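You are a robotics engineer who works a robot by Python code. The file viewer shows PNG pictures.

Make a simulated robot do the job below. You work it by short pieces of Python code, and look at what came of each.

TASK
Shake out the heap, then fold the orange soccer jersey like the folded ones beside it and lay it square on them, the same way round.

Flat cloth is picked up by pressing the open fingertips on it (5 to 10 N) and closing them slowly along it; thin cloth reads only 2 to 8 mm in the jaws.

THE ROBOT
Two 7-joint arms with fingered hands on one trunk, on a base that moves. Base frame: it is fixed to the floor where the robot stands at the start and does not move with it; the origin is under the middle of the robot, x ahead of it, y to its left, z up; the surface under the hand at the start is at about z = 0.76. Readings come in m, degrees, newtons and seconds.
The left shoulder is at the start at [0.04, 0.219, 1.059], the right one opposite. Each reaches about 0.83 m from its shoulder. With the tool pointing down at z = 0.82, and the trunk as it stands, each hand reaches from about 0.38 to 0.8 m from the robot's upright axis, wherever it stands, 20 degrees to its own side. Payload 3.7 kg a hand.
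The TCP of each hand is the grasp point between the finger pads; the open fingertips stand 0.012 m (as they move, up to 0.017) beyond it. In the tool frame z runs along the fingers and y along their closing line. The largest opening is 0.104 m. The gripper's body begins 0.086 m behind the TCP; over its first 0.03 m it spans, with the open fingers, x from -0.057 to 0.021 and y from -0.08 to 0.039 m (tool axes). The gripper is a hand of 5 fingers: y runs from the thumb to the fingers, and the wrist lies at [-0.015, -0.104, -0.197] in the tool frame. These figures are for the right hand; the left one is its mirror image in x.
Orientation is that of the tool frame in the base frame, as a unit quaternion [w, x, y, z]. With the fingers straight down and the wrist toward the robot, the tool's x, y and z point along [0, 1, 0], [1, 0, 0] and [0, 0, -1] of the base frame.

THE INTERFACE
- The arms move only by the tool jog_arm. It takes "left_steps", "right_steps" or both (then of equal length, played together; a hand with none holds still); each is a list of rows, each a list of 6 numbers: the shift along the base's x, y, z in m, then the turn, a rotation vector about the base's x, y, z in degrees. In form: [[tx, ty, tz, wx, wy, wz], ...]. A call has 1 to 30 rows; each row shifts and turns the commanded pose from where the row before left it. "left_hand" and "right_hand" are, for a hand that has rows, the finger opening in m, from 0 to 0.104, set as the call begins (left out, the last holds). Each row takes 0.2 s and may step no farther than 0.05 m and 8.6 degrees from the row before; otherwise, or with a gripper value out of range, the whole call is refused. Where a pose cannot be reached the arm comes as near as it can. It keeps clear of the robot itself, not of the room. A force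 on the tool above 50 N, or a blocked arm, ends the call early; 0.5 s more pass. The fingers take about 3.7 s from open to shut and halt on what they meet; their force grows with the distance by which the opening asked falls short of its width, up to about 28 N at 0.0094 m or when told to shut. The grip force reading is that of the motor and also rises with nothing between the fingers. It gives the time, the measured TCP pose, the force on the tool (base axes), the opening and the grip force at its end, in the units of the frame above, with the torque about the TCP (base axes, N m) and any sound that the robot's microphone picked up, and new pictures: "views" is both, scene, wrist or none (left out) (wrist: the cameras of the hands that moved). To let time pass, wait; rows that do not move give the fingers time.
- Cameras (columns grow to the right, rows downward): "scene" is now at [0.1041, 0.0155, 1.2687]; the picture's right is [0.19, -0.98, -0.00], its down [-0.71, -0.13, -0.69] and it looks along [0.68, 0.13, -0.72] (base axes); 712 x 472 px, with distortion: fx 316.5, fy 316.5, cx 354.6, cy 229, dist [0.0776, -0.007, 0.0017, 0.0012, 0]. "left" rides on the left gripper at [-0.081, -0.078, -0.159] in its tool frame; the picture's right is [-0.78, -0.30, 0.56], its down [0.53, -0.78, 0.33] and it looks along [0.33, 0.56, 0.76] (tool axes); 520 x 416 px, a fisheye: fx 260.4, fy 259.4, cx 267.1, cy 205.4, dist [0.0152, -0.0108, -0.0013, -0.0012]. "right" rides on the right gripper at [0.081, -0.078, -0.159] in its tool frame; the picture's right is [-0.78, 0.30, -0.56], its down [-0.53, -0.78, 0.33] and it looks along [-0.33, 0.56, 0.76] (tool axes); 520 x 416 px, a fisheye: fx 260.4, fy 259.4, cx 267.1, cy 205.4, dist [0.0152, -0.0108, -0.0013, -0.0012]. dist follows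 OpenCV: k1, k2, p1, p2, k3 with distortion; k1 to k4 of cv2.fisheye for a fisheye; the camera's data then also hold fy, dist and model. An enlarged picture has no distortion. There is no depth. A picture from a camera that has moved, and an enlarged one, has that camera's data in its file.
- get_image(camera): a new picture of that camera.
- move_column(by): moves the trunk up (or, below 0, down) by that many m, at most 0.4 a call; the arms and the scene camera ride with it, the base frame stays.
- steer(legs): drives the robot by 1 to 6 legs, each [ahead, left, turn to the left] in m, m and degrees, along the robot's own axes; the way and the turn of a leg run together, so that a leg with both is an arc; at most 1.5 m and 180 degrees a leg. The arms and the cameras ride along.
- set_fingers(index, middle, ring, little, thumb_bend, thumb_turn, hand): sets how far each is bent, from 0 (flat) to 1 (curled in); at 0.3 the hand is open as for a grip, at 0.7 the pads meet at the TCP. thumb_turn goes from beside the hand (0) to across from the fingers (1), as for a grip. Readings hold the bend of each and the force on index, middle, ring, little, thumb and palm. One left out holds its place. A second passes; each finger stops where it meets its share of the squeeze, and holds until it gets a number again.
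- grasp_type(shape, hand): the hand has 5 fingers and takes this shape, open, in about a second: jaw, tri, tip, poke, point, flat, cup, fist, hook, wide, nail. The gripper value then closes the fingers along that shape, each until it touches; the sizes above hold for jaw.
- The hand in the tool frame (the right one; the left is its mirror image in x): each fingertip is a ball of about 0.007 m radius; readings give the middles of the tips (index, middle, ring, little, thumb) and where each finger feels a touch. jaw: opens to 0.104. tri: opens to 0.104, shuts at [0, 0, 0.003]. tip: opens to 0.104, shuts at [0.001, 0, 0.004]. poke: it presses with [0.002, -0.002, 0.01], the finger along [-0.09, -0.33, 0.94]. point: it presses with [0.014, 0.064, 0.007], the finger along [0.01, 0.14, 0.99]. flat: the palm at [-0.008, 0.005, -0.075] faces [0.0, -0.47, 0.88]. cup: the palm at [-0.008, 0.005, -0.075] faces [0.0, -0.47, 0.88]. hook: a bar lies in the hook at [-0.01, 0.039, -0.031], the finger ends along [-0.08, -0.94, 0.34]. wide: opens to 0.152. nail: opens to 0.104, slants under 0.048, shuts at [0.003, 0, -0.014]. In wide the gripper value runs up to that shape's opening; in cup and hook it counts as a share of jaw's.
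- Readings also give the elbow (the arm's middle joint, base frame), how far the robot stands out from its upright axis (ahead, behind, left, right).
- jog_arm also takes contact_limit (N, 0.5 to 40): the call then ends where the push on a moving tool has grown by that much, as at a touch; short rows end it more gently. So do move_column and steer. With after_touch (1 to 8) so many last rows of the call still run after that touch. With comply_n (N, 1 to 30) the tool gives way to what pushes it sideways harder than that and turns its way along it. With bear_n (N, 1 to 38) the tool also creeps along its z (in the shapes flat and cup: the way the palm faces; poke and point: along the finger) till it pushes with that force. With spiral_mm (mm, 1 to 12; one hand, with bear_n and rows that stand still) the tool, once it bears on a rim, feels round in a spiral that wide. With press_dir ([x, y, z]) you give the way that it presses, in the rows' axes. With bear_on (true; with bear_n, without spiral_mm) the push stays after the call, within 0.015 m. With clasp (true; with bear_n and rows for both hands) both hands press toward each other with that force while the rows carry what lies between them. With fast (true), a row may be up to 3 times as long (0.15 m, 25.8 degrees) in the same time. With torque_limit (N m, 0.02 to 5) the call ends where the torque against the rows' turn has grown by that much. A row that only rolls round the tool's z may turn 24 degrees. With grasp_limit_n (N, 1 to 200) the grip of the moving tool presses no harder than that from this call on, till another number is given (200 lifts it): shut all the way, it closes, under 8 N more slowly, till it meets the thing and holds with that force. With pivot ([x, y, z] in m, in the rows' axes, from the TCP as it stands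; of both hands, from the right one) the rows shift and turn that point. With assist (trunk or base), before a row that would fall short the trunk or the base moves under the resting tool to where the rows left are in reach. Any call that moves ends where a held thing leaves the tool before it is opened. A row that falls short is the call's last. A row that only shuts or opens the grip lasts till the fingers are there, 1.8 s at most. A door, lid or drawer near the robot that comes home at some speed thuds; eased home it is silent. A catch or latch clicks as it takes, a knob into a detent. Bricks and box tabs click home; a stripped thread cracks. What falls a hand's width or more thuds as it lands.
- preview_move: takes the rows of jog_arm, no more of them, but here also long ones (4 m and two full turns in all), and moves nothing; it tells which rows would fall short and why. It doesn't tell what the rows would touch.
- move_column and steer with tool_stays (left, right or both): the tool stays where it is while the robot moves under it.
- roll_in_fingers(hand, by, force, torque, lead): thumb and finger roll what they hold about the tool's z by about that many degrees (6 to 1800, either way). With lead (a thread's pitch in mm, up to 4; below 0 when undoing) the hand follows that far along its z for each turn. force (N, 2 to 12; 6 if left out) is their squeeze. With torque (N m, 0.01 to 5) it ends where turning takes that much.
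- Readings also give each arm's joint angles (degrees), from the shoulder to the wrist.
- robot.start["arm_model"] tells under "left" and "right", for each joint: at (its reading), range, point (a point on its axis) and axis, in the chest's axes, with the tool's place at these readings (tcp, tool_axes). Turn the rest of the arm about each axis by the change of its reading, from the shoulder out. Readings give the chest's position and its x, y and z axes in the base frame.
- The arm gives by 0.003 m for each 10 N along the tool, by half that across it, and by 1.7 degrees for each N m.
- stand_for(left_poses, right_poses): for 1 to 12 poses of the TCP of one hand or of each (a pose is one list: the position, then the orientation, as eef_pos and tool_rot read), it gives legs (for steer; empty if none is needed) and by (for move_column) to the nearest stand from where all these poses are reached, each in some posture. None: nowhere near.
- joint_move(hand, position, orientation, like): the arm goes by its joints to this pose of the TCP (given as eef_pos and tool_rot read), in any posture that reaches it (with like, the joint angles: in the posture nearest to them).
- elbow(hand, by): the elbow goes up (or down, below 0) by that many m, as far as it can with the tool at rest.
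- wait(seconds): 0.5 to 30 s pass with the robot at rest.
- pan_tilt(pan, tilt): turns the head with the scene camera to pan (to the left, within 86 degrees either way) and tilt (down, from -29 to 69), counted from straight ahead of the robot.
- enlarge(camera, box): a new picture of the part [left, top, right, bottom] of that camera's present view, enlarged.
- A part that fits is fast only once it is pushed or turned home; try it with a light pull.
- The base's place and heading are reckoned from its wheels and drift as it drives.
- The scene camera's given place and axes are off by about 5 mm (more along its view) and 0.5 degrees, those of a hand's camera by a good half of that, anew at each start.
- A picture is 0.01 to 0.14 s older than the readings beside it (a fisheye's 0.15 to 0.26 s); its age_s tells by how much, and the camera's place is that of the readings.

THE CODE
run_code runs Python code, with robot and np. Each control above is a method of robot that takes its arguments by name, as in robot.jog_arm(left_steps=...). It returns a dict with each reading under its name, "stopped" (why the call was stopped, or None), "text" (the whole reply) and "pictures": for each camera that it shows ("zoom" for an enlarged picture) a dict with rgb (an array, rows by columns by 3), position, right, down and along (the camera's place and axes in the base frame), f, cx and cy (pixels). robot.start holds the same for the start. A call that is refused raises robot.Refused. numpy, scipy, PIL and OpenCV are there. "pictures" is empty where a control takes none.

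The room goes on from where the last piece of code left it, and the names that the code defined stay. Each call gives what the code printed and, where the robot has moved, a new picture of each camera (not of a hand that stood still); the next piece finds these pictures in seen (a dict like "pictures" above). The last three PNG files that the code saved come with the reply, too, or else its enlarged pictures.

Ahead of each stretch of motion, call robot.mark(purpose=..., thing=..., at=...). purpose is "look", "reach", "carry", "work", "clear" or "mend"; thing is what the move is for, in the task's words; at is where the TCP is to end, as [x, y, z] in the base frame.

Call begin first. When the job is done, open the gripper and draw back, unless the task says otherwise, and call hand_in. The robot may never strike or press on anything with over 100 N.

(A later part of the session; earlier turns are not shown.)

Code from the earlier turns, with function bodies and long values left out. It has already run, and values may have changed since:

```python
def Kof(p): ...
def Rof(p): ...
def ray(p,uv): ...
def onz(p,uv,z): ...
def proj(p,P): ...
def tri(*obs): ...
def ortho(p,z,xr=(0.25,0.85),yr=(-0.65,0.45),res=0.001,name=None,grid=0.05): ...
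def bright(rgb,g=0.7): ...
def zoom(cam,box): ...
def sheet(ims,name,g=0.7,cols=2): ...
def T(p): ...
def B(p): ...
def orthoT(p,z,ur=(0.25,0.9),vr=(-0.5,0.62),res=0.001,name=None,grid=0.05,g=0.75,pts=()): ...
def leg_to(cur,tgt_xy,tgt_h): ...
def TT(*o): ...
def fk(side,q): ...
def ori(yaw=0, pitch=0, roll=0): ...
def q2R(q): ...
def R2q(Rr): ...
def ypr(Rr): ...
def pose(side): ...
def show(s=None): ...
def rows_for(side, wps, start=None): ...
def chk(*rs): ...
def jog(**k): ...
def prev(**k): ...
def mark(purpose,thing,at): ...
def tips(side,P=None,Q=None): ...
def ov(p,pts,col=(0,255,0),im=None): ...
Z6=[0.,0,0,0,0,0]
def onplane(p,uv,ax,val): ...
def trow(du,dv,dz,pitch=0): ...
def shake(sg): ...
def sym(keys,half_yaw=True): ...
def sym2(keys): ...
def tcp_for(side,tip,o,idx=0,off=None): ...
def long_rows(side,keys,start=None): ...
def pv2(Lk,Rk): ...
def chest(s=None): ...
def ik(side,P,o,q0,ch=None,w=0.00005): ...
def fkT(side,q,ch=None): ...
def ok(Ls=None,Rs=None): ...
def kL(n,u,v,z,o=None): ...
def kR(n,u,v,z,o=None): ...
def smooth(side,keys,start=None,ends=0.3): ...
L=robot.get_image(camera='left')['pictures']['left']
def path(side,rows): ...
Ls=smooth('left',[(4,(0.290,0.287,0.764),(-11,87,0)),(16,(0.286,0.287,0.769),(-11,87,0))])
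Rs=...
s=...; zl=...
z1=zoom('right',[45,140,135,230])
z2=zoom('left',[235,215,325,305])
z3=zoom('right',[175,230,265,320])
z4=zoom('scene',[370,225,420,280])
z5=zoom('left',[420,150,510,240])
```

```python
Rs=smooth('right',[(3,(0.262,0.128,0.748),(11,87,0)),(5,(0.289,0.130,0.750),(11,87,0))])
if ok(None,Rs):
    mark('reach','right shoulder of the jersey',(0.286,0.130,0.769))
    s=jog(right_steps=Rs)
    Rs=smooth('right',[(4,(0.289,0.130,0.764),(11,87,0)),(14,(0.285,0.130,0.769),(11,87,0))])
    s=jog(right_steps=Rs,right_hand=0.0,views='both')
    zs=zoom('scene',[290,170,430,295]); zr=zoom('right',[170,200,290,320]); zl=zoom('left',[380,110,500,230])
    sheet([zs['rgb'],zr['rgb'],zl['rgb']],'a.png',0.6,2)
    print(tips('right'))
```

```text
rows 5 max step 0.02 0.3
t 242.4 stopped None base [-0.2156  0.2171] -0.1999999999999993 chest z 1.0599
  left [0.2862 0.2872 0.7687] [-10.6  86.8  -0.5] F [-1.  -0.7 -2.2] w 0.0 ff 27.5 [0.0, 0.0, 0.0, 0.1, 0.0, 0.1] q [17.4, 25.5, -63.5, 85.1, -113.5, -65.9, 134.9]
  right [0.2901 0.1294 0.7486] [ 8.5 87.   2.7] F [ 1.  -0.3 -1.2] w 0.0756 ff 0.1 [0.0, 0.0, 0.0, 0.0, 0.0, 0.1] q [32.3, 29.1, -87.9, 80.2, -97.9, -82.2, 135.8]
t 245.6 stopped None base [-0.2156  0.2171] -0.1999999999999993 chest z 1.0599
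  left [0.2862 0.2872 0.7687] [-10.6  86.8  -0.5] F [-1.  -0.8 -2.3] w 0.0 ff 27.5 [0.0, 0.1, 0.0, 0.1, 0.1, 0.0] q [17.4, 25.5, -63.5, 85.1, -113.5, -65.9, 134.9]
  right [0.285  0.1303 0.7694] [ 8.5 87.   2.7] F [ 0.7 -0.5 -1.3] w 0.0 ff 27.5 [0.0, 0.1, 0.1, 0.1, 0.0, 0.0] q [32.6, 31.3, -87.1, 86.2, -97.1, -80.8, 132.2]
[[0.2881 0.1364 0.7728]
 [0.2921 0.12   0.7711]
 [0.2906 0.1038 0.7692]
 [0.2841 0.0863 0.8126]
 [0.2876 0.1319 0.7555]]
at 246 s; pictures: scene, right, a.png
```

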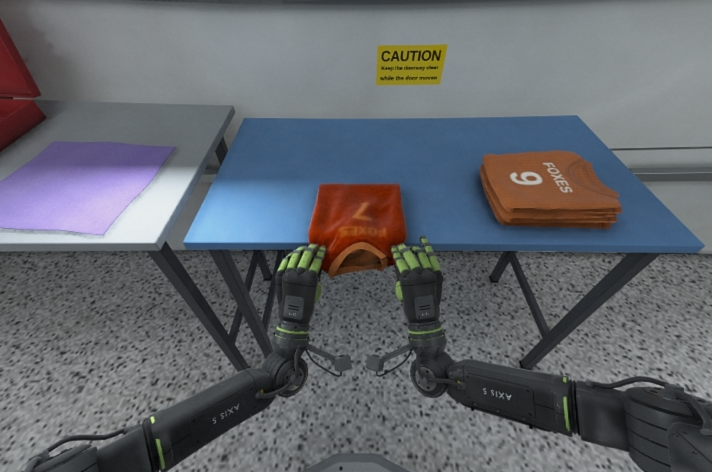

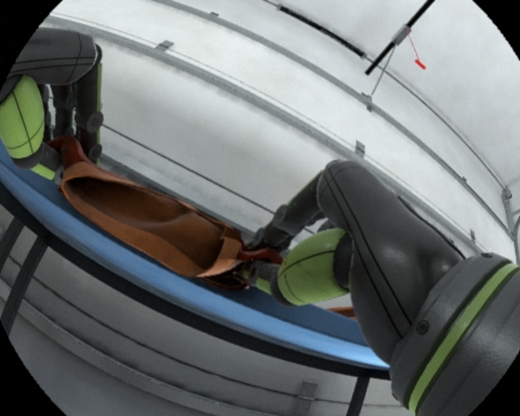

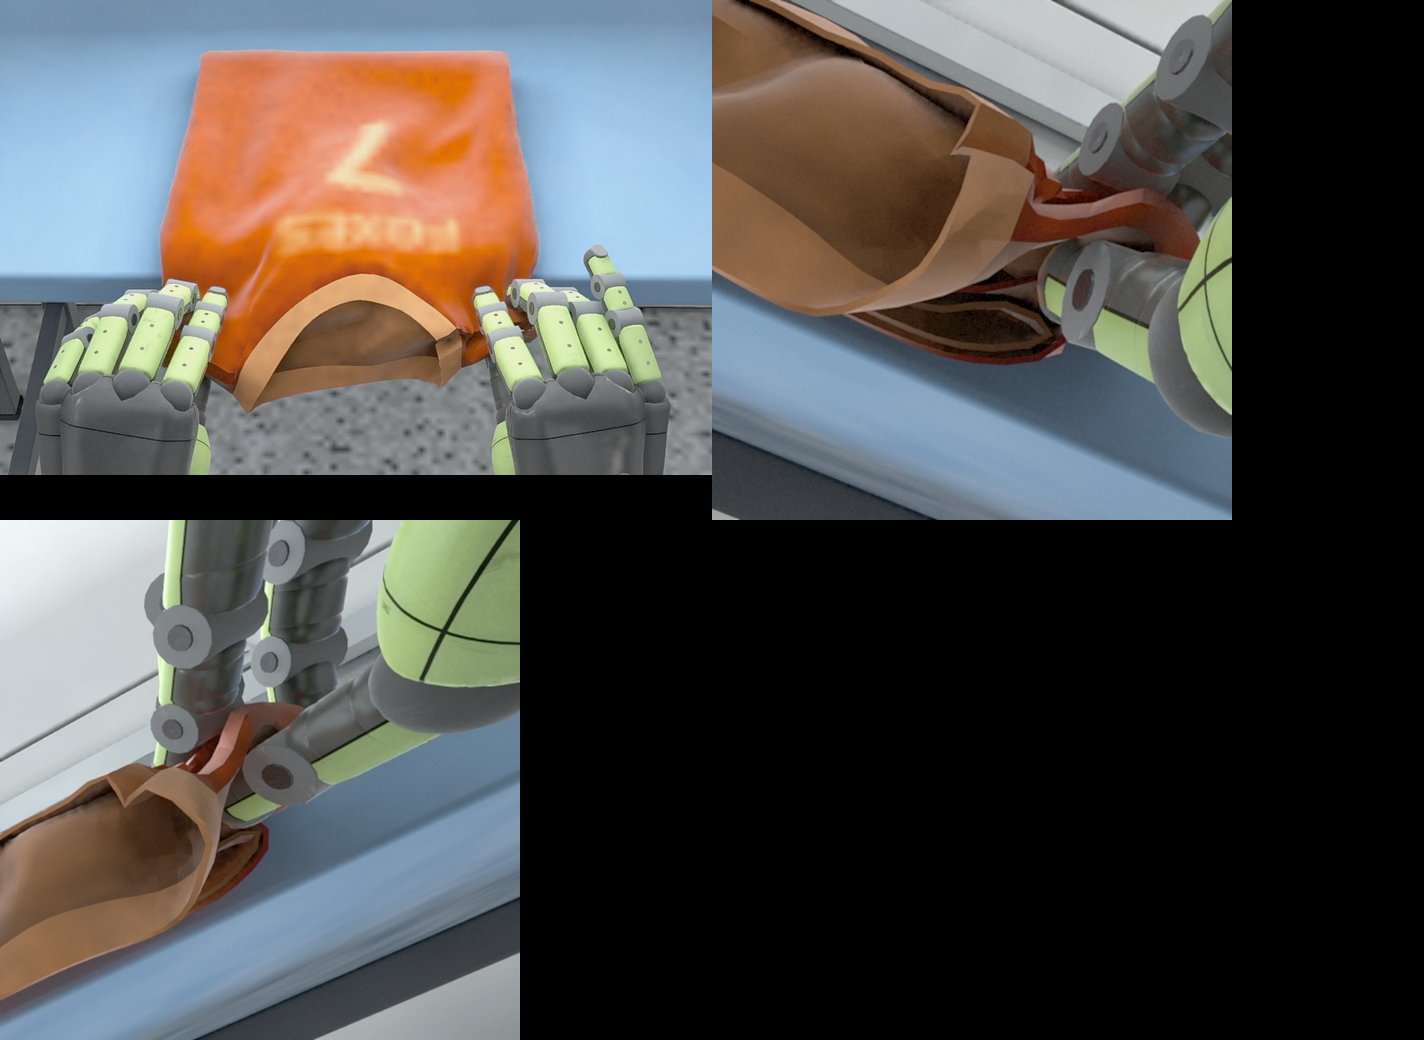

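```python
print('hem R corner',TT((zr,(349,338)),(zl,(267,315))))
def both(keys,vl,vr,ends=0.3):
    # keys: (row,u,z,yaw,pitch)
    Ls=smooth('left',[(k[0],(k[1],vl,k[2]),(-k[3],k[4],0)) for k in keys],ends=ends)
    Rs=smooth('right',[(k[0],(k[1],vr,k[2]),(k[3],k[4],0)) for k in keys],ends=ends)
    return Ls,Rs
Ls,Rs=both([(4,0.315,0.850,12,75),(8,0.385,0.930,13,58),(12,0.480,0.962,14,45),(15,0.545,0.945,14,40)],0.287,0.129)
print(ok(Ls,Rs))
```

```text
hem R corner (array([0.3043, 0.1271, 0.7491]), [0.0023, 0.0023])
rows 15 max step 0.0284 4.5
rows 15 max step 0.0284 4.5
True
at 246 s; pictures: scene
```

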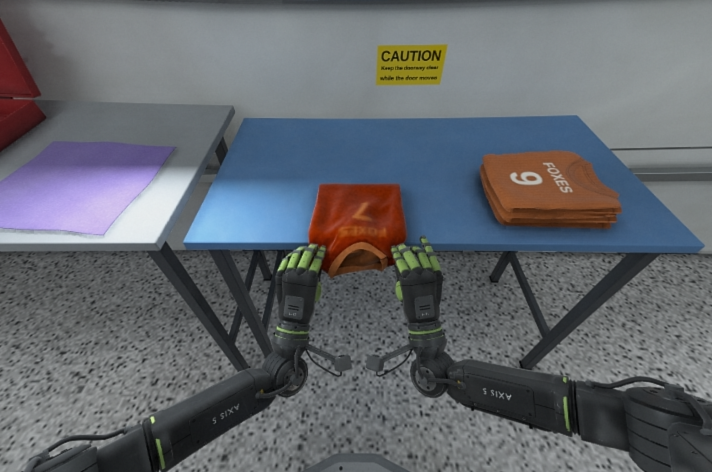

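```python
mark('mend','uneven half fold of the jersey',(0.545,0.208,0.945))
s=jog(left_steps=Ls,right_steps=Rs,views='both')
zs=zoom('scene',[285,120,435,270])
sheet([zs['rgb']],'a.png',0.7,1)
```

```text
t 249.7 stopped None base [-0.2156  0.2171] -0.1999999999999993 chest z 1.06
  left [0.5448 0.2867 0.9461] [-14.3  40.2   0.1] F [ 0.1 -0.7 -1.8] w 0.0 ff 28.0 [0.0, 0.0, 0.1, 0.1, 0.0, 0.0] q [71.1, 19.6, -60.3, 68.2, 17.9, -37.1, 46.0]
  right [0.5455 0.1286 0.9453] [14.6 39.8 -0.7] F [ 0.5 -0.6 -0.6] w 0.0 ff 28.1 [0.0, 0.0, 0.0, 0.1, 0.1, 0.0] q [83.1, 25.4, -83.1, 68.7, 20.3, -32.1, 64.9]
at 250 s; pictures: scene, right, left, a.png
```

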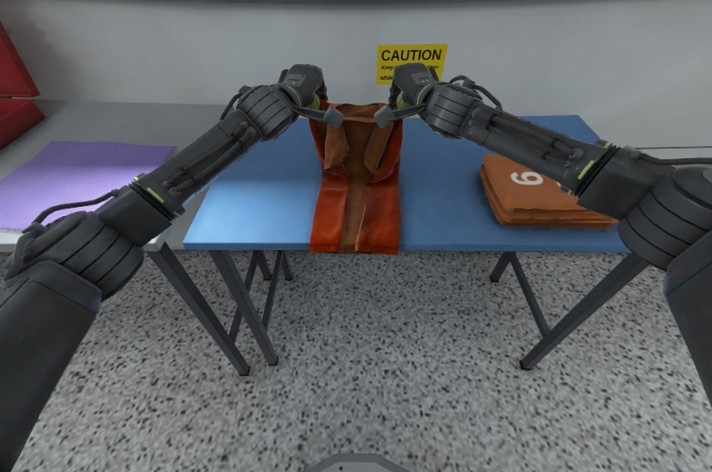

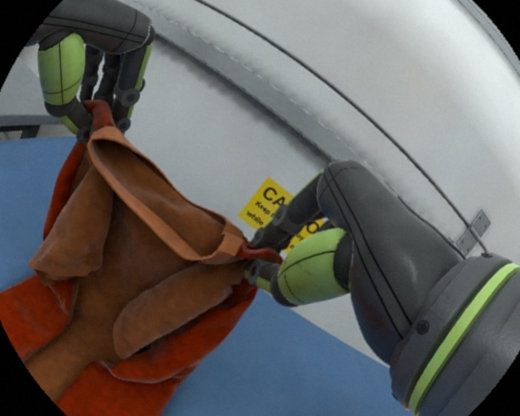

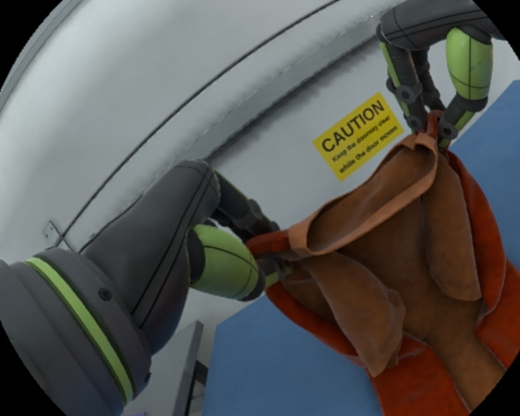

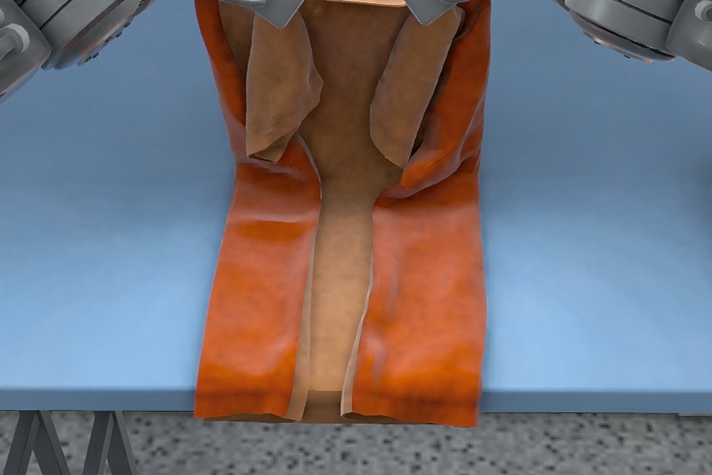

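```python
print('hem',onplane(zs,[(195,417),(300,422),(345,422),(477,427)],2,0.750))
print('table edge',onplane(zs,[(100,389),(560,391)],2,0.76))
print('sides',onplane(zs,[(203,350),(215,280),(230,205),(236,180),(484,370),(487,310),(481,230),(479,180)],2,0.768))
zl=zoom('left',[240,130,520,410]); zr=zoom('right',[0,130,280,410])
sheet([zl['rgb'],zr['rgb']],'a.png',0.55,2)
print(tips('left'),tips('right'))
```

```text
hem [[0.3068 0.312  0.75  ]
 [0.3028 0.2428 0.75  ]
 [0.3028 0.2133 0.75  ]
 [0.2988 0.1271 0.75  ]]
table edge [[0.3224 0.3754 0.76  ]
 [0.3212 0.0713 0.76  ]]
sides [[0.3502 0.3091 0.768 ]
 [0.4187 0.3069 0.768 ]
 [0.5034 0.3025 0.768 ]
 [0.5347 0.3001 0.768 ]
 [0.3326 0.1212 0.768 ]
 [0.3886 0.1138 0.768 ]
 [0.4741 0.11   0.768 ]
 [0.5351 0.1059 0.768 ]]
[[0.5497 0.279  0.9453]
 [0.5527 0.2938 0.9439]
 [0.5518 0.3128 0.9461]
 [0.5485 0.3301 0.9551]
 [0.5372 0.288  0.9355]] [[0.5483 0.1354 0.9429]
 [0.5515 0.1223 0.9438]
 [0.5522 0.1023 0.9453]
 [0.577  0.0923 0.9795]
 [0.5378 0.1278 0.9345]]
at 251 s; pictures: a.png
```

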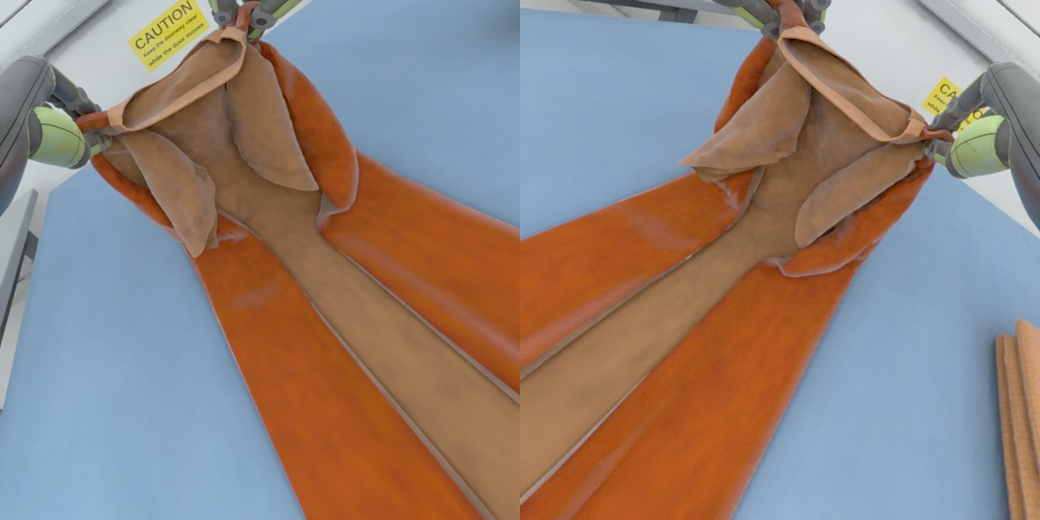

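```python
Ls,Rs=both([(3,0.500,0.920,14,41),(6,0.440,0.880,14,42),(9,0.385,0.828,14,42),(12,0.360,0.788,14,42)],0.294,0.137)
if ok(Ls,Rs):
    mark('work','half fold of the jersey',(0.360,0.215,0.788))
    s=jog(left_steps=Ls,right_steps=Rs,views='both')
    zs=zoom('scene',[285,150,435,290])
    sheet([zs['rgb']],'a.png',0.7,1)
    print(tips('left'),tips('right'))
```

```text
rows 12 max step 0.0269 0.4
rows 12 max step 0.0269 0.5
t 254.0 stopped None base [-0.2156  0.2171] -0.1999999999999993 chest z 1.0603
  left [0.3602 0.2939 0.787 ] [-13.7  42.   -0.3] F [ 0.3 -0.6 -1.3] w 0.0 ff 28.1 [0.0, 0.0, 0.0, 0.1, 0.0, 0.1] q [34.0, 33.2, -56.6, 107.0, -20.4, -46.4, 68.2]
  right [0.3588 0.1373 0.7881] [13.5 41.7  0.4] F [ 0.9 -0.4 -0.1] w 0.0 ff 27.9 [0.1, 0.0, 0.0, 0.0, 0.0, 0.1] q [52.3, 39.4, -80.5, 107.5, -22.2, -53.1, 89.0]
[[0.3652 0.2862 0.7864]
 [0.3682 0.301  0.785 ]
 [0.367  0.32   0.7869]
 [0.3634 0.3374 0.7955]
 [0.3529 0.295  0.7762]] [[0.3618 0.1441 0.786 ]
 [0.3649 0.131  0.7866]
 [0.3654 0.111  0.7877]
 [0.3893 0.1001 0.8223]
 [0.3515 0.1368 0.7771]]
at 254 s; pictures: scene, right, left, a.png
```

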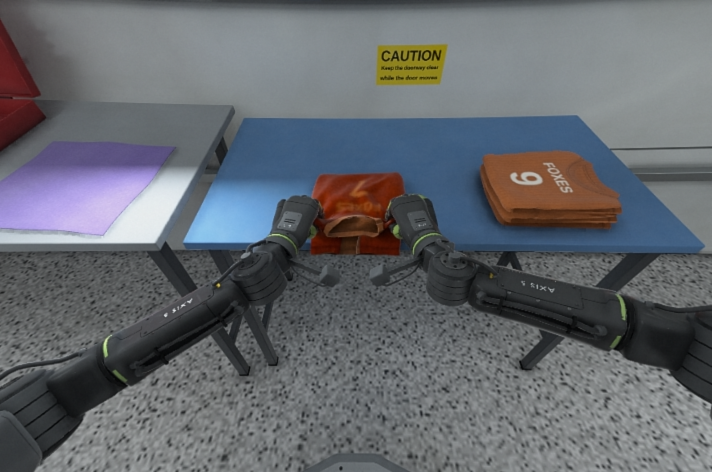

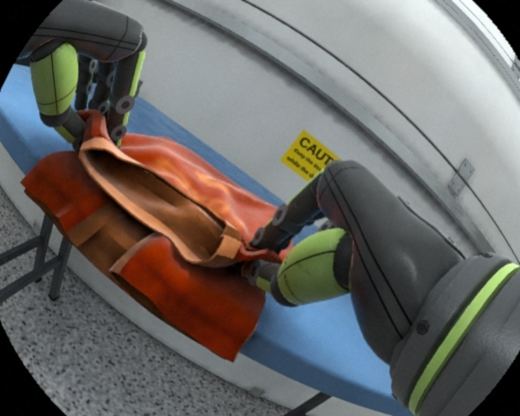

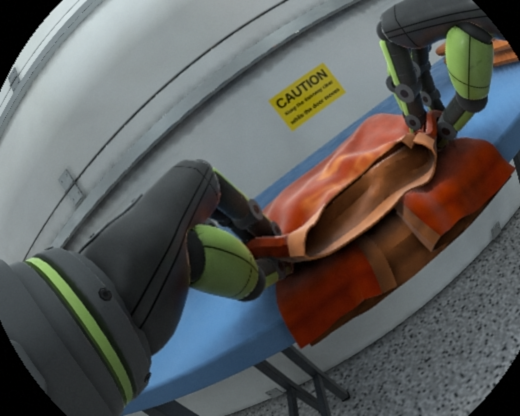

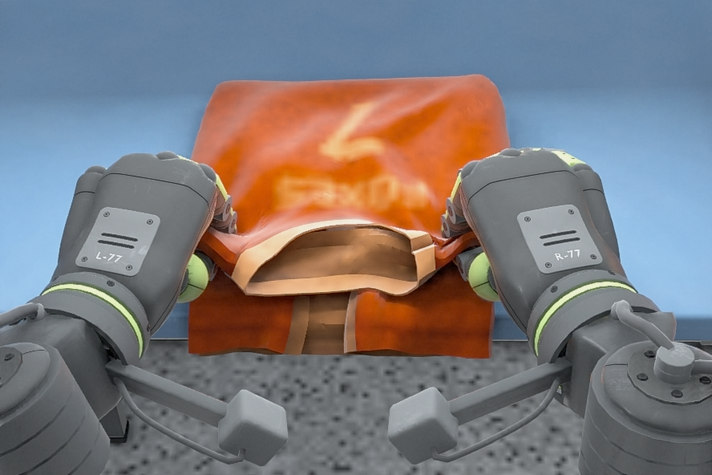

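```python
Lp,Rp=seen['left'],seen['right']
print('hem L',TT((Lp,(300,346)),(Rp,(22,184))), TT((Lp,(300,346)),(zs,(189,353))))
print('hem R',TT((Lp,(514,168)),(Rp,(232,360))), TT((Rp,(232,360)),(zs,(490,357))))
print('fold',onplane(zs,[(220,82),(350,78),(485,75)],2,0.78))
print('collar tips',TT((Lp,(305,260)),(zs,(245,295))),TT((Rp,(205,267)),(zs,(410,293))))
zl=zoom('left',[230,210,400,380]); zr=zoom('right',[130,210,300,380])
sheet([zl['rgb'],zr['rgb']],'a.png',0.55,2)
```

```text
hem L (array([0.2992, 0.3065, 0.7427]), [0.0045, 0.0045]) (array([0.3089, 0.3102, 0.7398]), [0.0003, 0.0003])
hem R (array([0.2901, 0.1251, 0.7494]), [0.0031, 0.0031]) (array([0.3056, 0.1198, 0.7344]), [0.004, 0.004])
fold [[0.5316 0.3049 0.78  ]
 [0.5367 0.2088 0.78  ]
 [0.5405 0.1083 0.78  ]]
collar tips (array([0.3139, 0.2725, 0.7885]), [0.0001, 0.0001]) (array([0.3428, 0.169 , 0.7581]), [0.0026, 0.0026])
at 254 s; pictures: a.png
```

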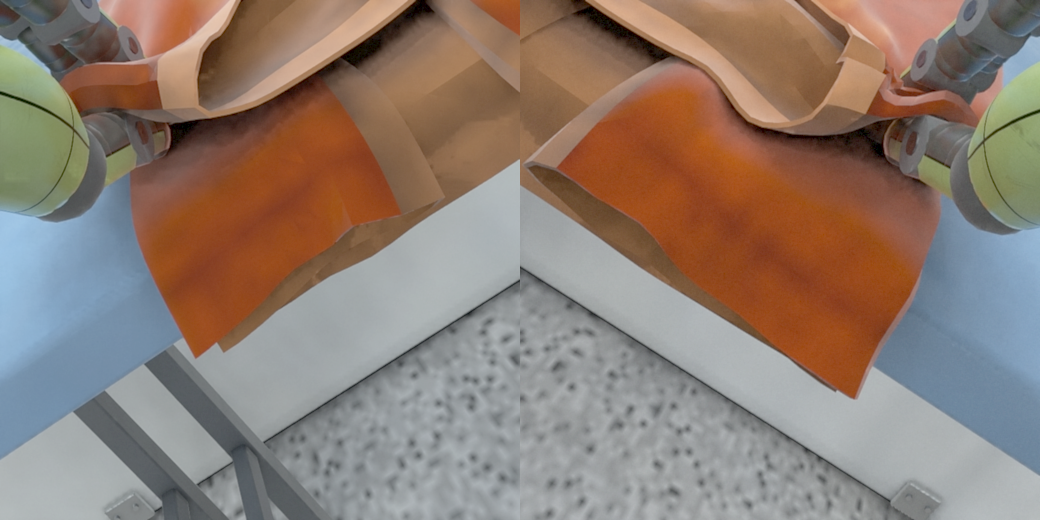

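```python
zl2=zoom('left',[400,100,520,260]); zr2=zoom('right',[0,120,140,290])
sheet([zl2['rgb'],zr2['rgb']],'a.png',0.55,2)
# lower edge of the table top as seen by the hand cameras
print('lower edge L',onplane(zl,[(10,447),(170,345)],0,0.313))
print('lower edge R',onplane(zr,[(360,372),(515,462)],0,0.313))
print('upper edge L',onplane(zl,[(10,375),(140,285)],0,0.313))
print('upper edge R',onplane(zr,[(410,305),(515,365)],0,0.313))
print(T(zl['position']),T(zr['position']))
```

```text
lower edge L [[0.313  0.3686 0.7427]
 [0.313  0.3156 0.7412]]
lower edge R [[0.313  0.1107 0.7322]
 [0.313  0.0593 0.7357]]
upper edge L [[0.313  0.3537 0.7607]
 [0.313  0.3108 0.7607]]
upper edge R [[0.313  0.113  0.7579]
 [0.313  0.0799 0.7609]]
[0.1812 0.256  0.8536] [0.1802 0.1762 0.855 ]
at 254 s; pictures: a.png
```

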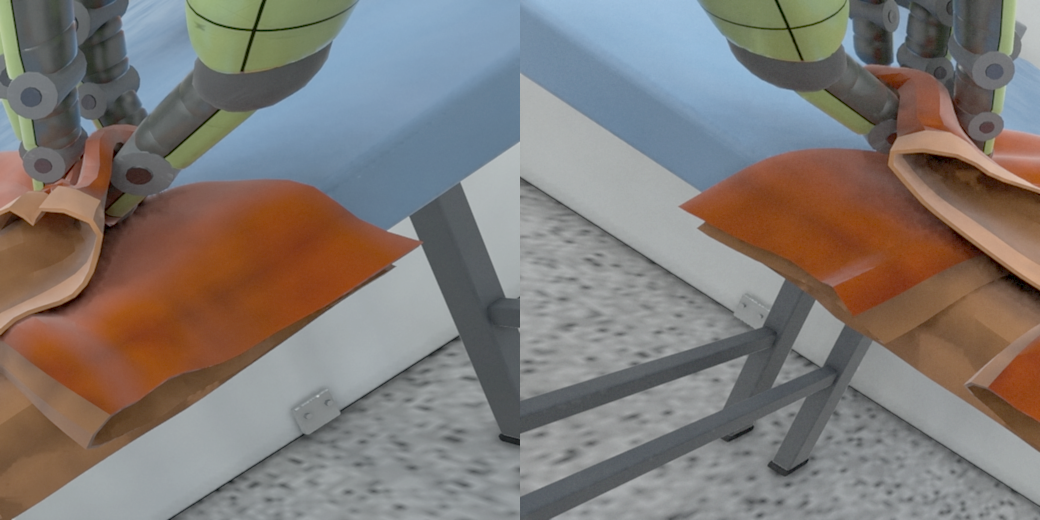

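```python
print('L',TT((zl,(197,358)),(zr2,(160,207))),TT((zl,(223,352)),(zr2,(177,227))))
print('R',TT((zr,(337,399)),(zl2,(422,243))),TT((zr,(315,391)),(zl2,(396,267))))
print('flap inner L',TT((zl,(442,198)),(zr2,(362,343))),'R',TT((zr,(7,165)),(zl2,(90,446))))
```

```text
L (array([0.2958, 0.3058, 0.7442]), [0.0035, 0.0035]) (array([0.2966, 0.3004, 0.7409]), [0.0035, 0.0035])
R (array([0.2911, 0.1224, 0.7472]), [0.0029, 0.0029]) (array([0.294 , 0.1263, 0.7428]), [0.003, 0.003])
flap inner L (array([0.294 , 0.2387, 0.7451]), [0.0036, 0.0036]) R (array([0.2908, 0.2105, 0.7515]), [0.0032, 0.0032])
at 254 s; pictures: none, as the robot has not moved
```

```python
rows=[[0,0,-0.003,0,0,0],Z6,Z6]+[list(map(float,B([-d,0,0])))+[0,0,0] for d in (0.005,0.008,0.009,0.005)]
mark('work','hem of the jersey, drawn over the edge',(0.333,0.215,0.782))
s=jog(left_steps=rows,right_steps=rows,bear_n=4,press_dir=[0,0,-1],views='both')
zl=zoom('left',[230,230,400,400]); zr=zoom('right',[130,230,300,400]); zl2=zoom('left',[400,120,520,280]); zr2=zoom('right',[0,140,140,310])
sheet([zl['rgb'],zr['rgb'],zl2['rgb'],zr2['rgb']],'a.png',0.55,2)
print(tips('left'),tips('right'))
```

```text
t 255.8 stopped None base [-0.2155  0.2172] -0.1999999999999993 chest z 1.0602
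  left [0.3336 0.2935 0.7827] [-13.7  42.3  -0.4] F [ 1.6 -1.2  4.5] w 0.0 ff 27.9 [0.0, 0.0, 0.0, 0.0, 0.1, 0.0] q [29.7, 34.3, -55.9, 111.5, -23.7, -48.1, 68.8]
  right [0.3331 0.1378 0.7814] [13.5 42.1  0.4] F [ 1.9 -0.2  3.2] w 0.0 ff 27.9 [0.0, 0.1, 0.1, 0.0, 0.1, 0.0] q [48.7, 40.6, -80.2, 111.6, -25.7, -55.7, 89.2]
[[0.3385 0.2858 0.7821]
 [0.3416 0.3006 0.7807]
 [0.3404 0.3196 0.7825]
 [0.3368 0.3371 0.7911]
 [0.3266 0.2937 0.7731]] [[0.3361 0.1446 0.7793]
 [0.3392 0.1314 0.7799]
 [0.3397 0.1115 0.781 ]
 [0.3632 0.1004 0.8158]
 [0.3259 0.1373 0.7704]]
at 257 s; pictures: scene, right, left, a.png
```

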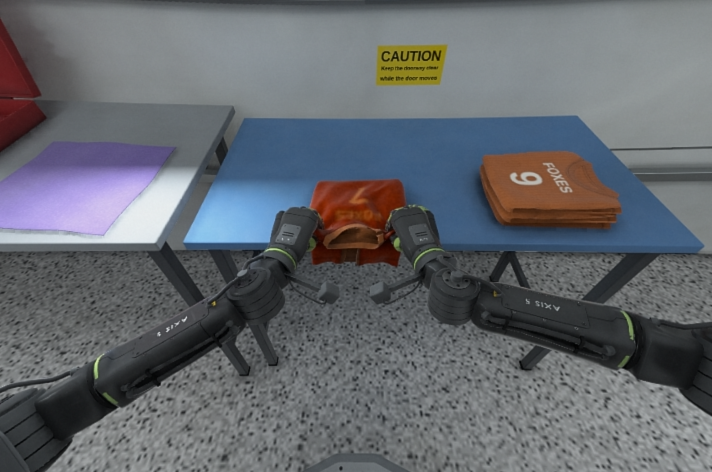

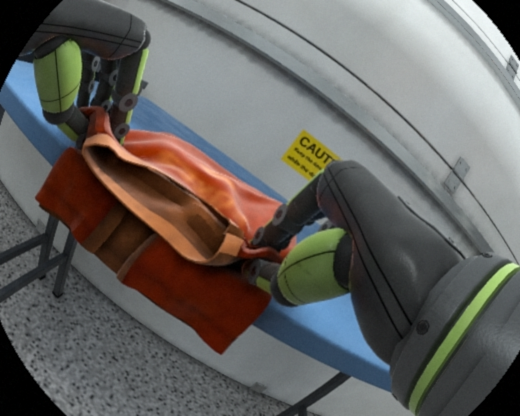

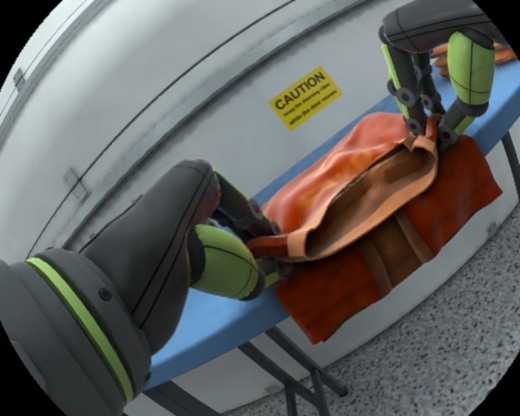

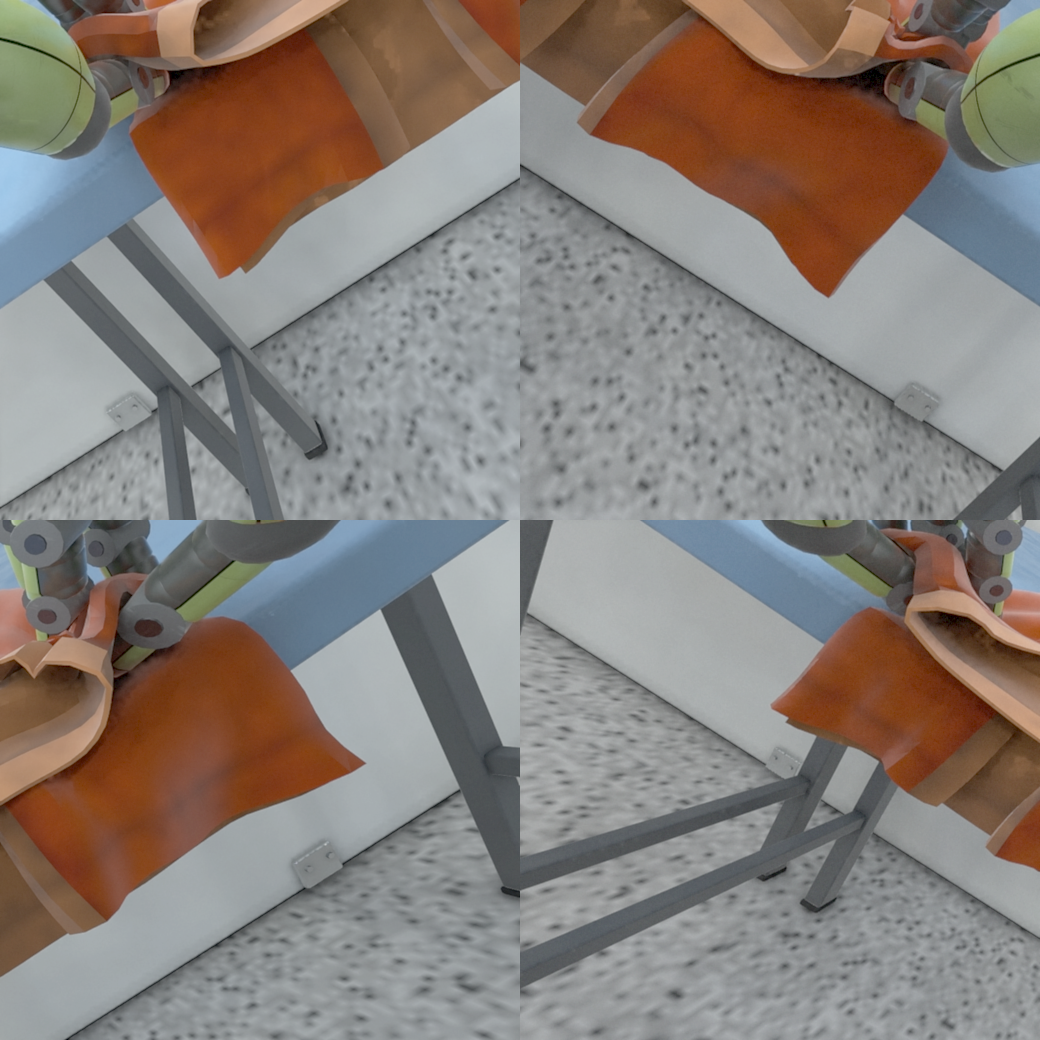

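```python
print('L',TT((zl,(221,279)),(zr2,(252,188))),TT((zl,(245,272)),(zr2,(266,202))))
print('R',TT((zr,(309,297)),(zl2,(364,244))))
print('flap inner L',TT((zl,(410,152)),(zr2,(418,286))),'R',TT((zr,(58,123)),(zl2,(72,413))))
print('L mid',TT((zl,(325,185)),(zr2,(360,240))),'R mid',TT((zr,(240,222)),(zl2,(250,293))))
zs=zoom('scene',[285,150,435,290]); sheet([zs['rgb']],'a.png',0.7,1)
```

```text
L (array([0.2972, 0.309 , 0.7123]), [0.0023, 0.0023]) (array([0.2955, 0.301 , 0.7116]), [0.002, 0.002])
R (array([0.2849, 0.1251, 0.7209]), [0.0018, 0.0018])
flap inner L (array([0.2969, 0.2386, 0.7149]), [0.001, 0.001]) R (array([0.2863, 0.2112, 0.7242]), [0.0032, 0.0032])
L mid (array([0.2952, 0.2647, 0.7213]), [0.0024, 0.0024]) R mid (array([0.2878, 0.154 , 0.7259]), [0.0013, 0.0013])
at 257 s; pictures: a.png
```

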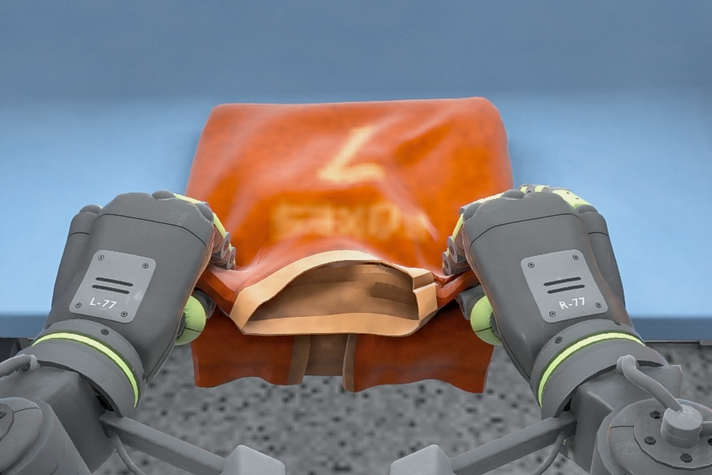

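```python
Ls=smooth('left',[(2,(0.327,0.293,0.795),(-14,49,0)),(5,(0.299,0.291,0.793),(-13,70,0)),(7,(0.289,0.290,0.780),(-12,82,0))])
if ok(Ls):
    mark('work','left shoulder of the jersey, flush with the hem',(0.289,0.290,0.780))
    s=jog(left_steps=Ls,views='both')
    zs=zoom('scene',[285,150,435,290]); zr2=zoom('right',[0,120,170,300]); zl=zoom('left',[220,200,400,380])
    sheet([zs['rgb'],zr2['rgb'],zl['rgb']],'a.png',0.6,2)
```

```text
rows 7 max step 0.0111 7.7
t 259.3 stopped None base [-0.2156  0.2171] -0.1999999999999993 chest z 1.0607
  left [0.2876 0.2906 0.7761] [-14.8  81.5   3.1] F [-0.8 -0.6 -2. ] w 0.0 ff 28.3 [0.1, 0.0, 0.0, 0.0, 0.0, 0.0] q [12.4, 26.5, -55.5, 92.5, -112.4, -54.7, 131.1]
  right [0.3329 0.1377 0.7813] [13.4 42.2  0.5] F [ 0.9 -0.3  3.2] w 0.0 ff 27.2 [0.0, 0.1, 0.0, 0.0, 0.1, 0.0] q [48.6, 40.6, -80.2, 111.6, -25.8, -55.6, 89.3]
at 259 s; pictures: scene, left, a.png
```

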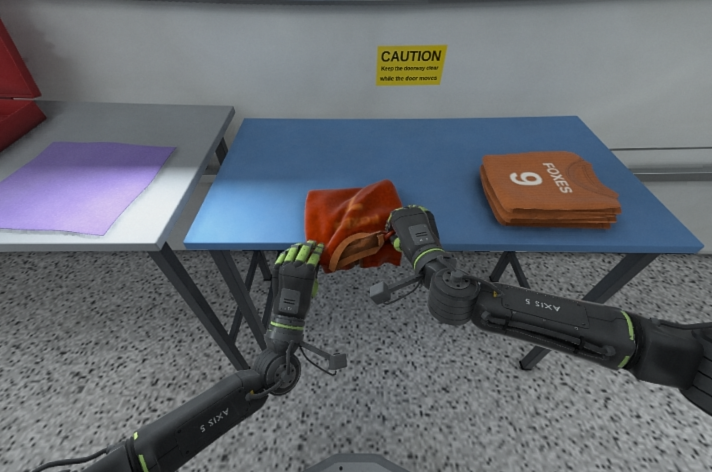

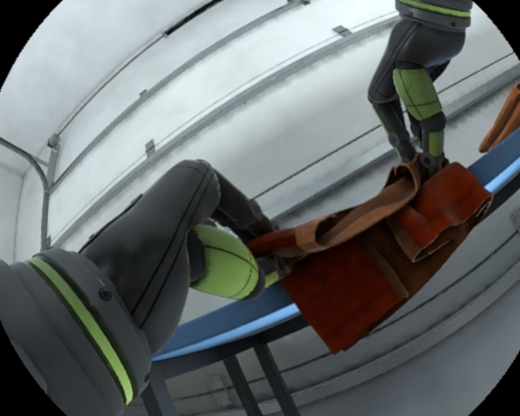

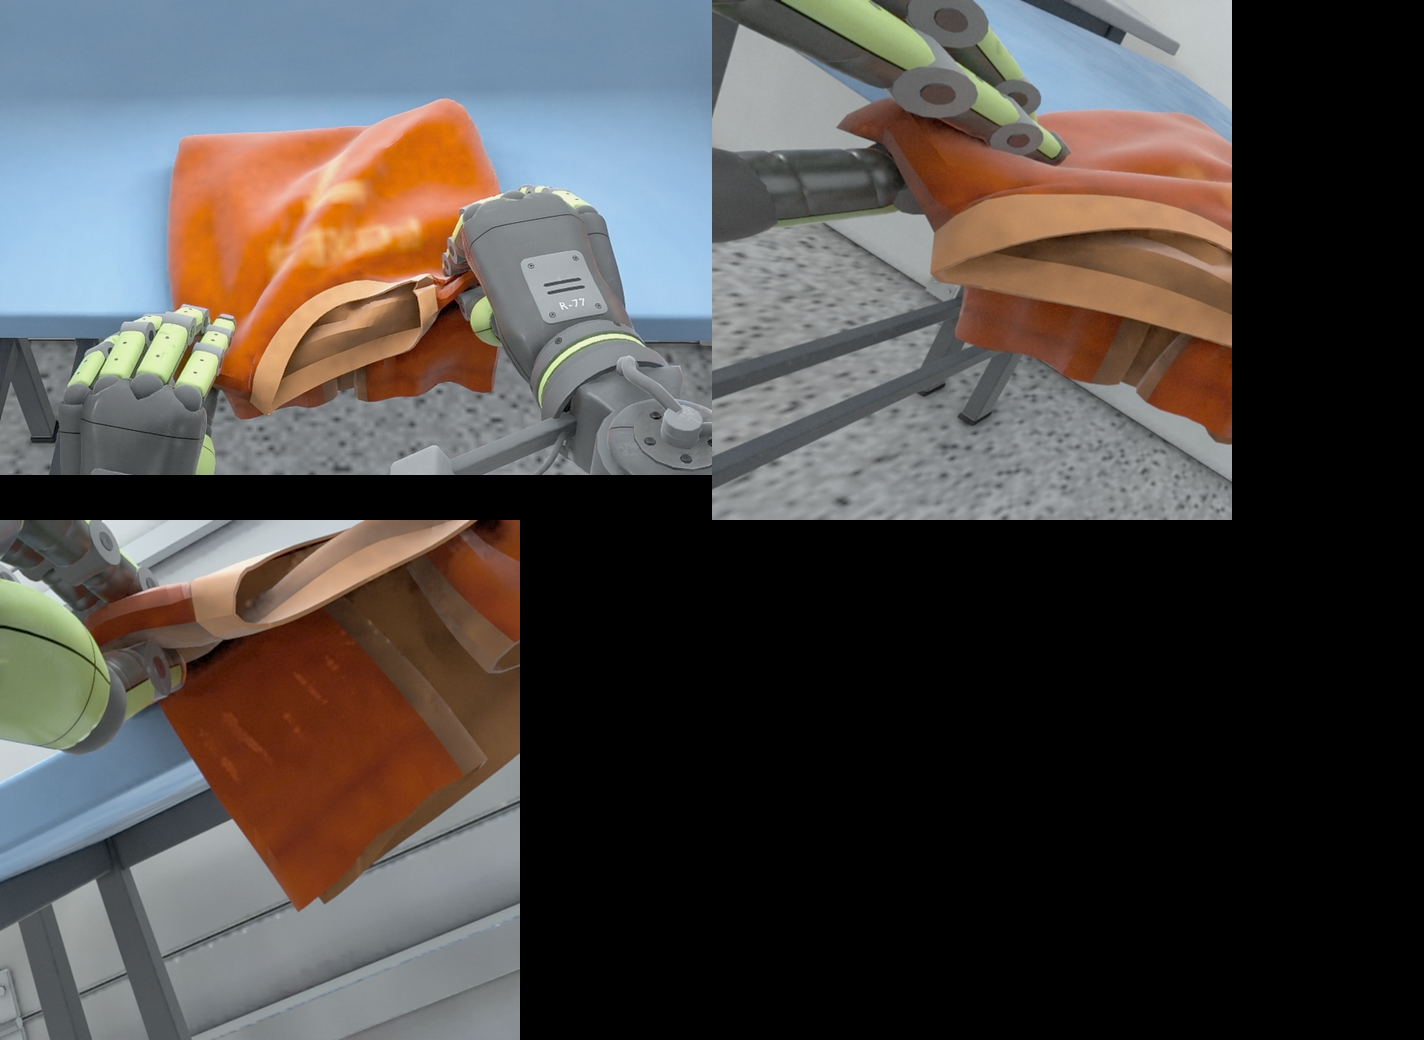

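```python
print('hem L',TT((zl,(300,391)),(zr2,(245,340))),TT((zl,(300,391)),(zs,(238,418))))
print('flap inner L',TT((zl,(487,242)),(zr2,(408,382))), TT((zl,(487,242)),(zs,(335,398))))
print('fold',onplane(zs,[(181,137),(260,131),(350,128),(445,100),(470,112)],2,0.778))
print('left side',onplane(zs,[(170,200),(170,270),(176,305)],2,0.77))
print('shoulder corner',onplane(zr2,[(125,127)],2,0.775))
print('collar tip L',TT((zl,(235,117)),(zs,(266,412))),TT((zr2,(222,275)),(zs,(266,412))))
print('collar base L',TT((zl,(192,70)),(zs,(253,385))),TT((zr2,(225,228)),(zs,(253,385))))
zl3=zoom('left',[370,130,510,290]); sheet([zl3['rgb']],'a.png',0.55,1)
```

```text
hem L (array([0.2837, 0.2759, 0.6885]), [0.0035, 0.0035]) (array([0.2961, 0.2819, 0.6878]), [0.0006, 0.0006])
flap inner L (array([0.2957, 0.2154, 0.7014]), [0.0019, 0.0019]) (array([0.3016, 0.2177, 0.7018]), [0.0014, 0.0014])
fold [[0.472  0.328  0.778 ]
 [0.4786 0.2727 0.778 ]
 [0.4821 0.209  0.778 ]
 [0.5141 0.1394 0.778 ]
 [0.5002 0.1223 0.778 ]]
left side [[0.416  0.3305 0.77  ]
 [0.3516 0.3235 0.77  ]
 [0.3222 0.3167 0.77  ]]
shoulder corner [0.2398 0.2856 0.775 ]
collar tip L (array([0.2536, 0.2588, 0.7541]), [0.0, 0.0]) (array([0.2539, 0.2604, 0.746 ]), [0.0046, 0.0046])
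collar base L (array([0.2593, 0.2648, 0.7727]), [0.0009, 0.0009]) (array([0.2619, 0.2691, 0.7564]), [0.0079, 0.0079])
at 259 s; pictures: a.png
```

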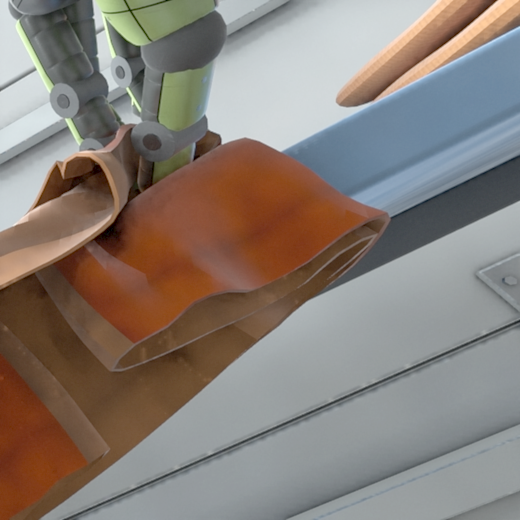

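```python
z1=zoom('scene',[470,135,635,245]); z2=zoom('scene',[555,145,635,235])
sheet([z1['rgb'],z2['rgb']],'a.png',0.6,1)
```

```text
at 259 s; pictures: a.png
```

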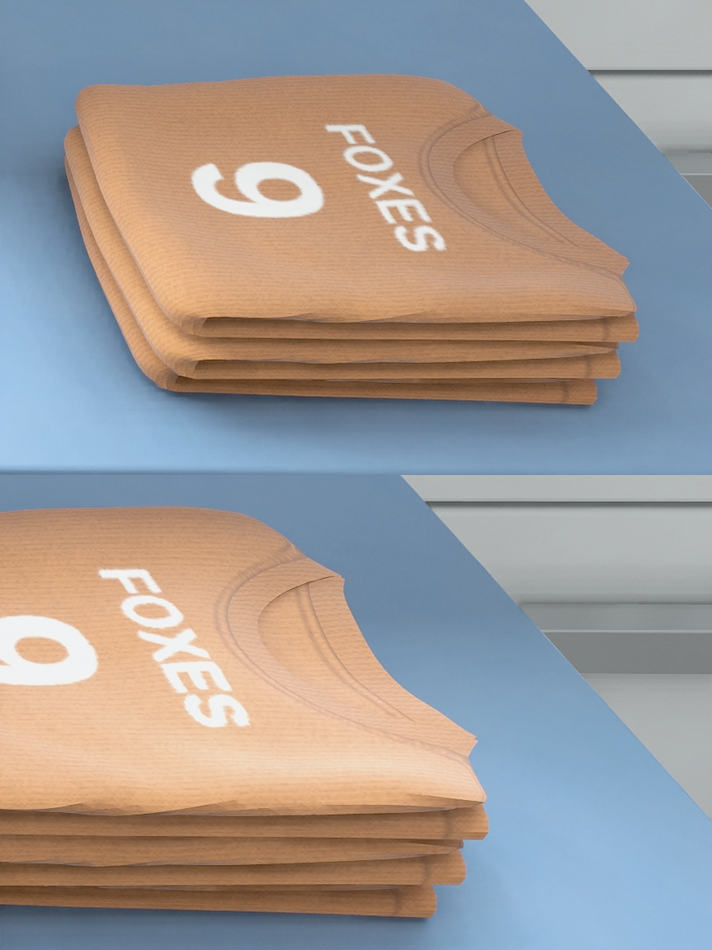

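```python
print('ref corner',onplane(z2,[(486,325)],2,0.820),'ref hem',onplane(z2,[(489,356)],2,0.809),'tips',onplane(z2,[(477,264),(343,103)],2,0.822))
for u in (0.30,0.306): print(u,onplane(zl,[(160,182),(230,285),(300,391),(323,383),(400,320),(487,242),(345,85)],0,u))
print('R side',onplane(zl3,[(252,140),(388,215),(115,370),(108,455)],0,0.29))
print(TT((zl3,(388,215)),(zs,(490,392))),TT((zl3,(115,370)),(zs,(356,400))))
```

```text
ref corner [ 0.37   -0.3095  0.82  ] ref hem [ 0.3644 -0.314   0.809 ] tips [[ 0.4029 -0.3227  0.822 ]
 [ 0.5092 -0.3219  0.822 ]]
0.3 [[0.3    0.2956 0.7563]
 [0.3    0.288  0.719 ]
 [0.3    0.282  0.6871]
 [0.3    0.2751 0.6868]
 [0.3    0.2478 0.6932]
 [0.3    0.2165 0.7018]
 [0.3    0.2263 0.7572]]
0.306 [[0.306  0.2971 0.7574]
 [0.306  0.2893 0.7189]
 [0.306  0.2831 0.6861]
 [0.306  0.276  0.6857]
 [0.306  0.2478 0.6923]
 [0.306  0.2155 0.7012]
 [0.306  0.2257 0.7583]]
R side [[0.29   0.1287 0.7642]
 [0.29   0.1186 0.7278]
 [0.29   0.2034 0.7215]
 [0.29   0.2189 0.7022]]
(array([0.2869, 0.1219, 0.7279]), [0.001, 0.001]) (array([0.2857, 0.2051, 0.7216]), [0.0007, 0.0007])
at 259 s; pictures: none, as the robot has not moved
```

```python
print('beam top',onplane(L,[(300,322),(400,268)],2,0.737),'beam low',onplane(L,[(300,337),(400,283)],0,0.37))
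L1=smooth('left',[(3,(0.273,0.268,0.778),(-8,87,0))])
st=path('left',L1)[-1]
L2=smooth('left',[(2,(0.273,0.268,0.778),(-8,87,0)),(7,(0.238,0.266,0.768),(-8,92,0)),(12,(0.228,0.263,0.738),(-8,100,0)),(15,(0.255,0.262,0.731),(-8,100,0))],start=st)
st=path('left',L1+L2)[-1]
L3=smooth('left',[(4,(0.316,0.262,0.733),(-8,100,0))],start=st)
print(ok(L1+L2+L3))
print(robot.start['arm_model']['left'])
```

```text
beam top [[0.8255 0.4418 0.737 ]
 [0.6685 0.1284 0.737 ]] beam low [[0.37   0.3347 0.6808]
 [0.37   0.1902 0.6894]]
rows 22 max step 0.0175 2.6
True
{'at': [85.21, 45.86, -55.81, 102.54, 63.28, -97.13, 46.01], 'range': [[-66.0, 170.0], [-23.0, 147.0], [-147.0, 147.0], [2.0, 144.0], [-164.0, 164.0], [-115.0, 115.0], [-172.0, 172.0]], 'point': [[0.0379, 0.1507, 0.0007], [0.0379, 0.2192, 0.0006], [0.104, 0.2875, -0.0048], [0.2708, 0.4354, -0.0072], [0.3313, 0.3796, 0.0419], [0.4252, 0.2366, 0.1438], [0.4583, 0.2366, 0.0999]], 'axis': [[0.0, -1.0, 0.0001], [0.0816, 0.0001, 0.9967], [-0.694, -0.7177, 0.0569], [0.3345, -0.3914, -0.8573], [-0.4716, 0.7181, -0.5118], [-0.5784, -0.69, -0.4351], [-0.6019, 0.001, 0.7985]], 'slides': [False, False, False, False, False, False, False], 'tcp': [0.5296, 0.2216, -0.0535], 'tool_axes': [[0.0056, 1.0, 0.003], [1.0, -0.0056, 0.0001], [0.0002, 0.003, -1.0]]}
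at 259 s; pictures: scene
```

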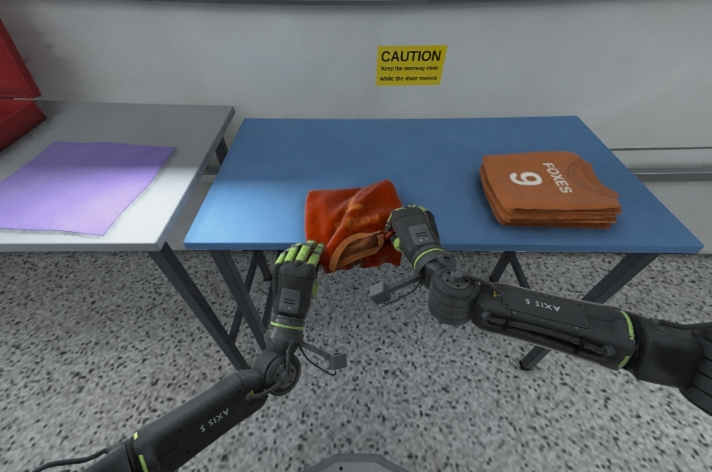

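```python
mark('work','left shoulder of the jersey, flush with the hem',(0.273,0.268,0.778))
s=jog(left_steps=L1,views='both')
zs=zoom('scene',[285,150,435,290]); zr2=zoom('right',[0,120,170,300]); zl=zoom('left',[220,200,400,380])
sheet([zs['rgb'],zr2['rgb'],zl['rgb']],'a.png',0.6,2)
```

```text
t 260.3 stopped None base [-0.2156  0.2171] -0.1999999999999993 chest z 1.0607
  left [0.2727 0.2677 0.7791] [-6.6 87.  -1.3] F [-0.7 -0.9 -2.2] w 0.0 ff 27.9 [0.0, 0.0, 0.0, 0.0, 0.0, 0.0] q [11.7, 20.4, -57.4, 87.7, -117.8, -62.9, 129.7]
  right [0.3329 0.1374 0.7813] [13.4 42.2  0.5] F [ 1.1 -0.2  3.1] w 0.0 ff 28.0 [0.1, 0.0, 0.0, 0.0, 0.1, 0.0] q [48.6, 40.6, -80.2, 111.6, -25.8, -55.6, 89.3]
at 261 s; pictures: scene, left, a.png
```

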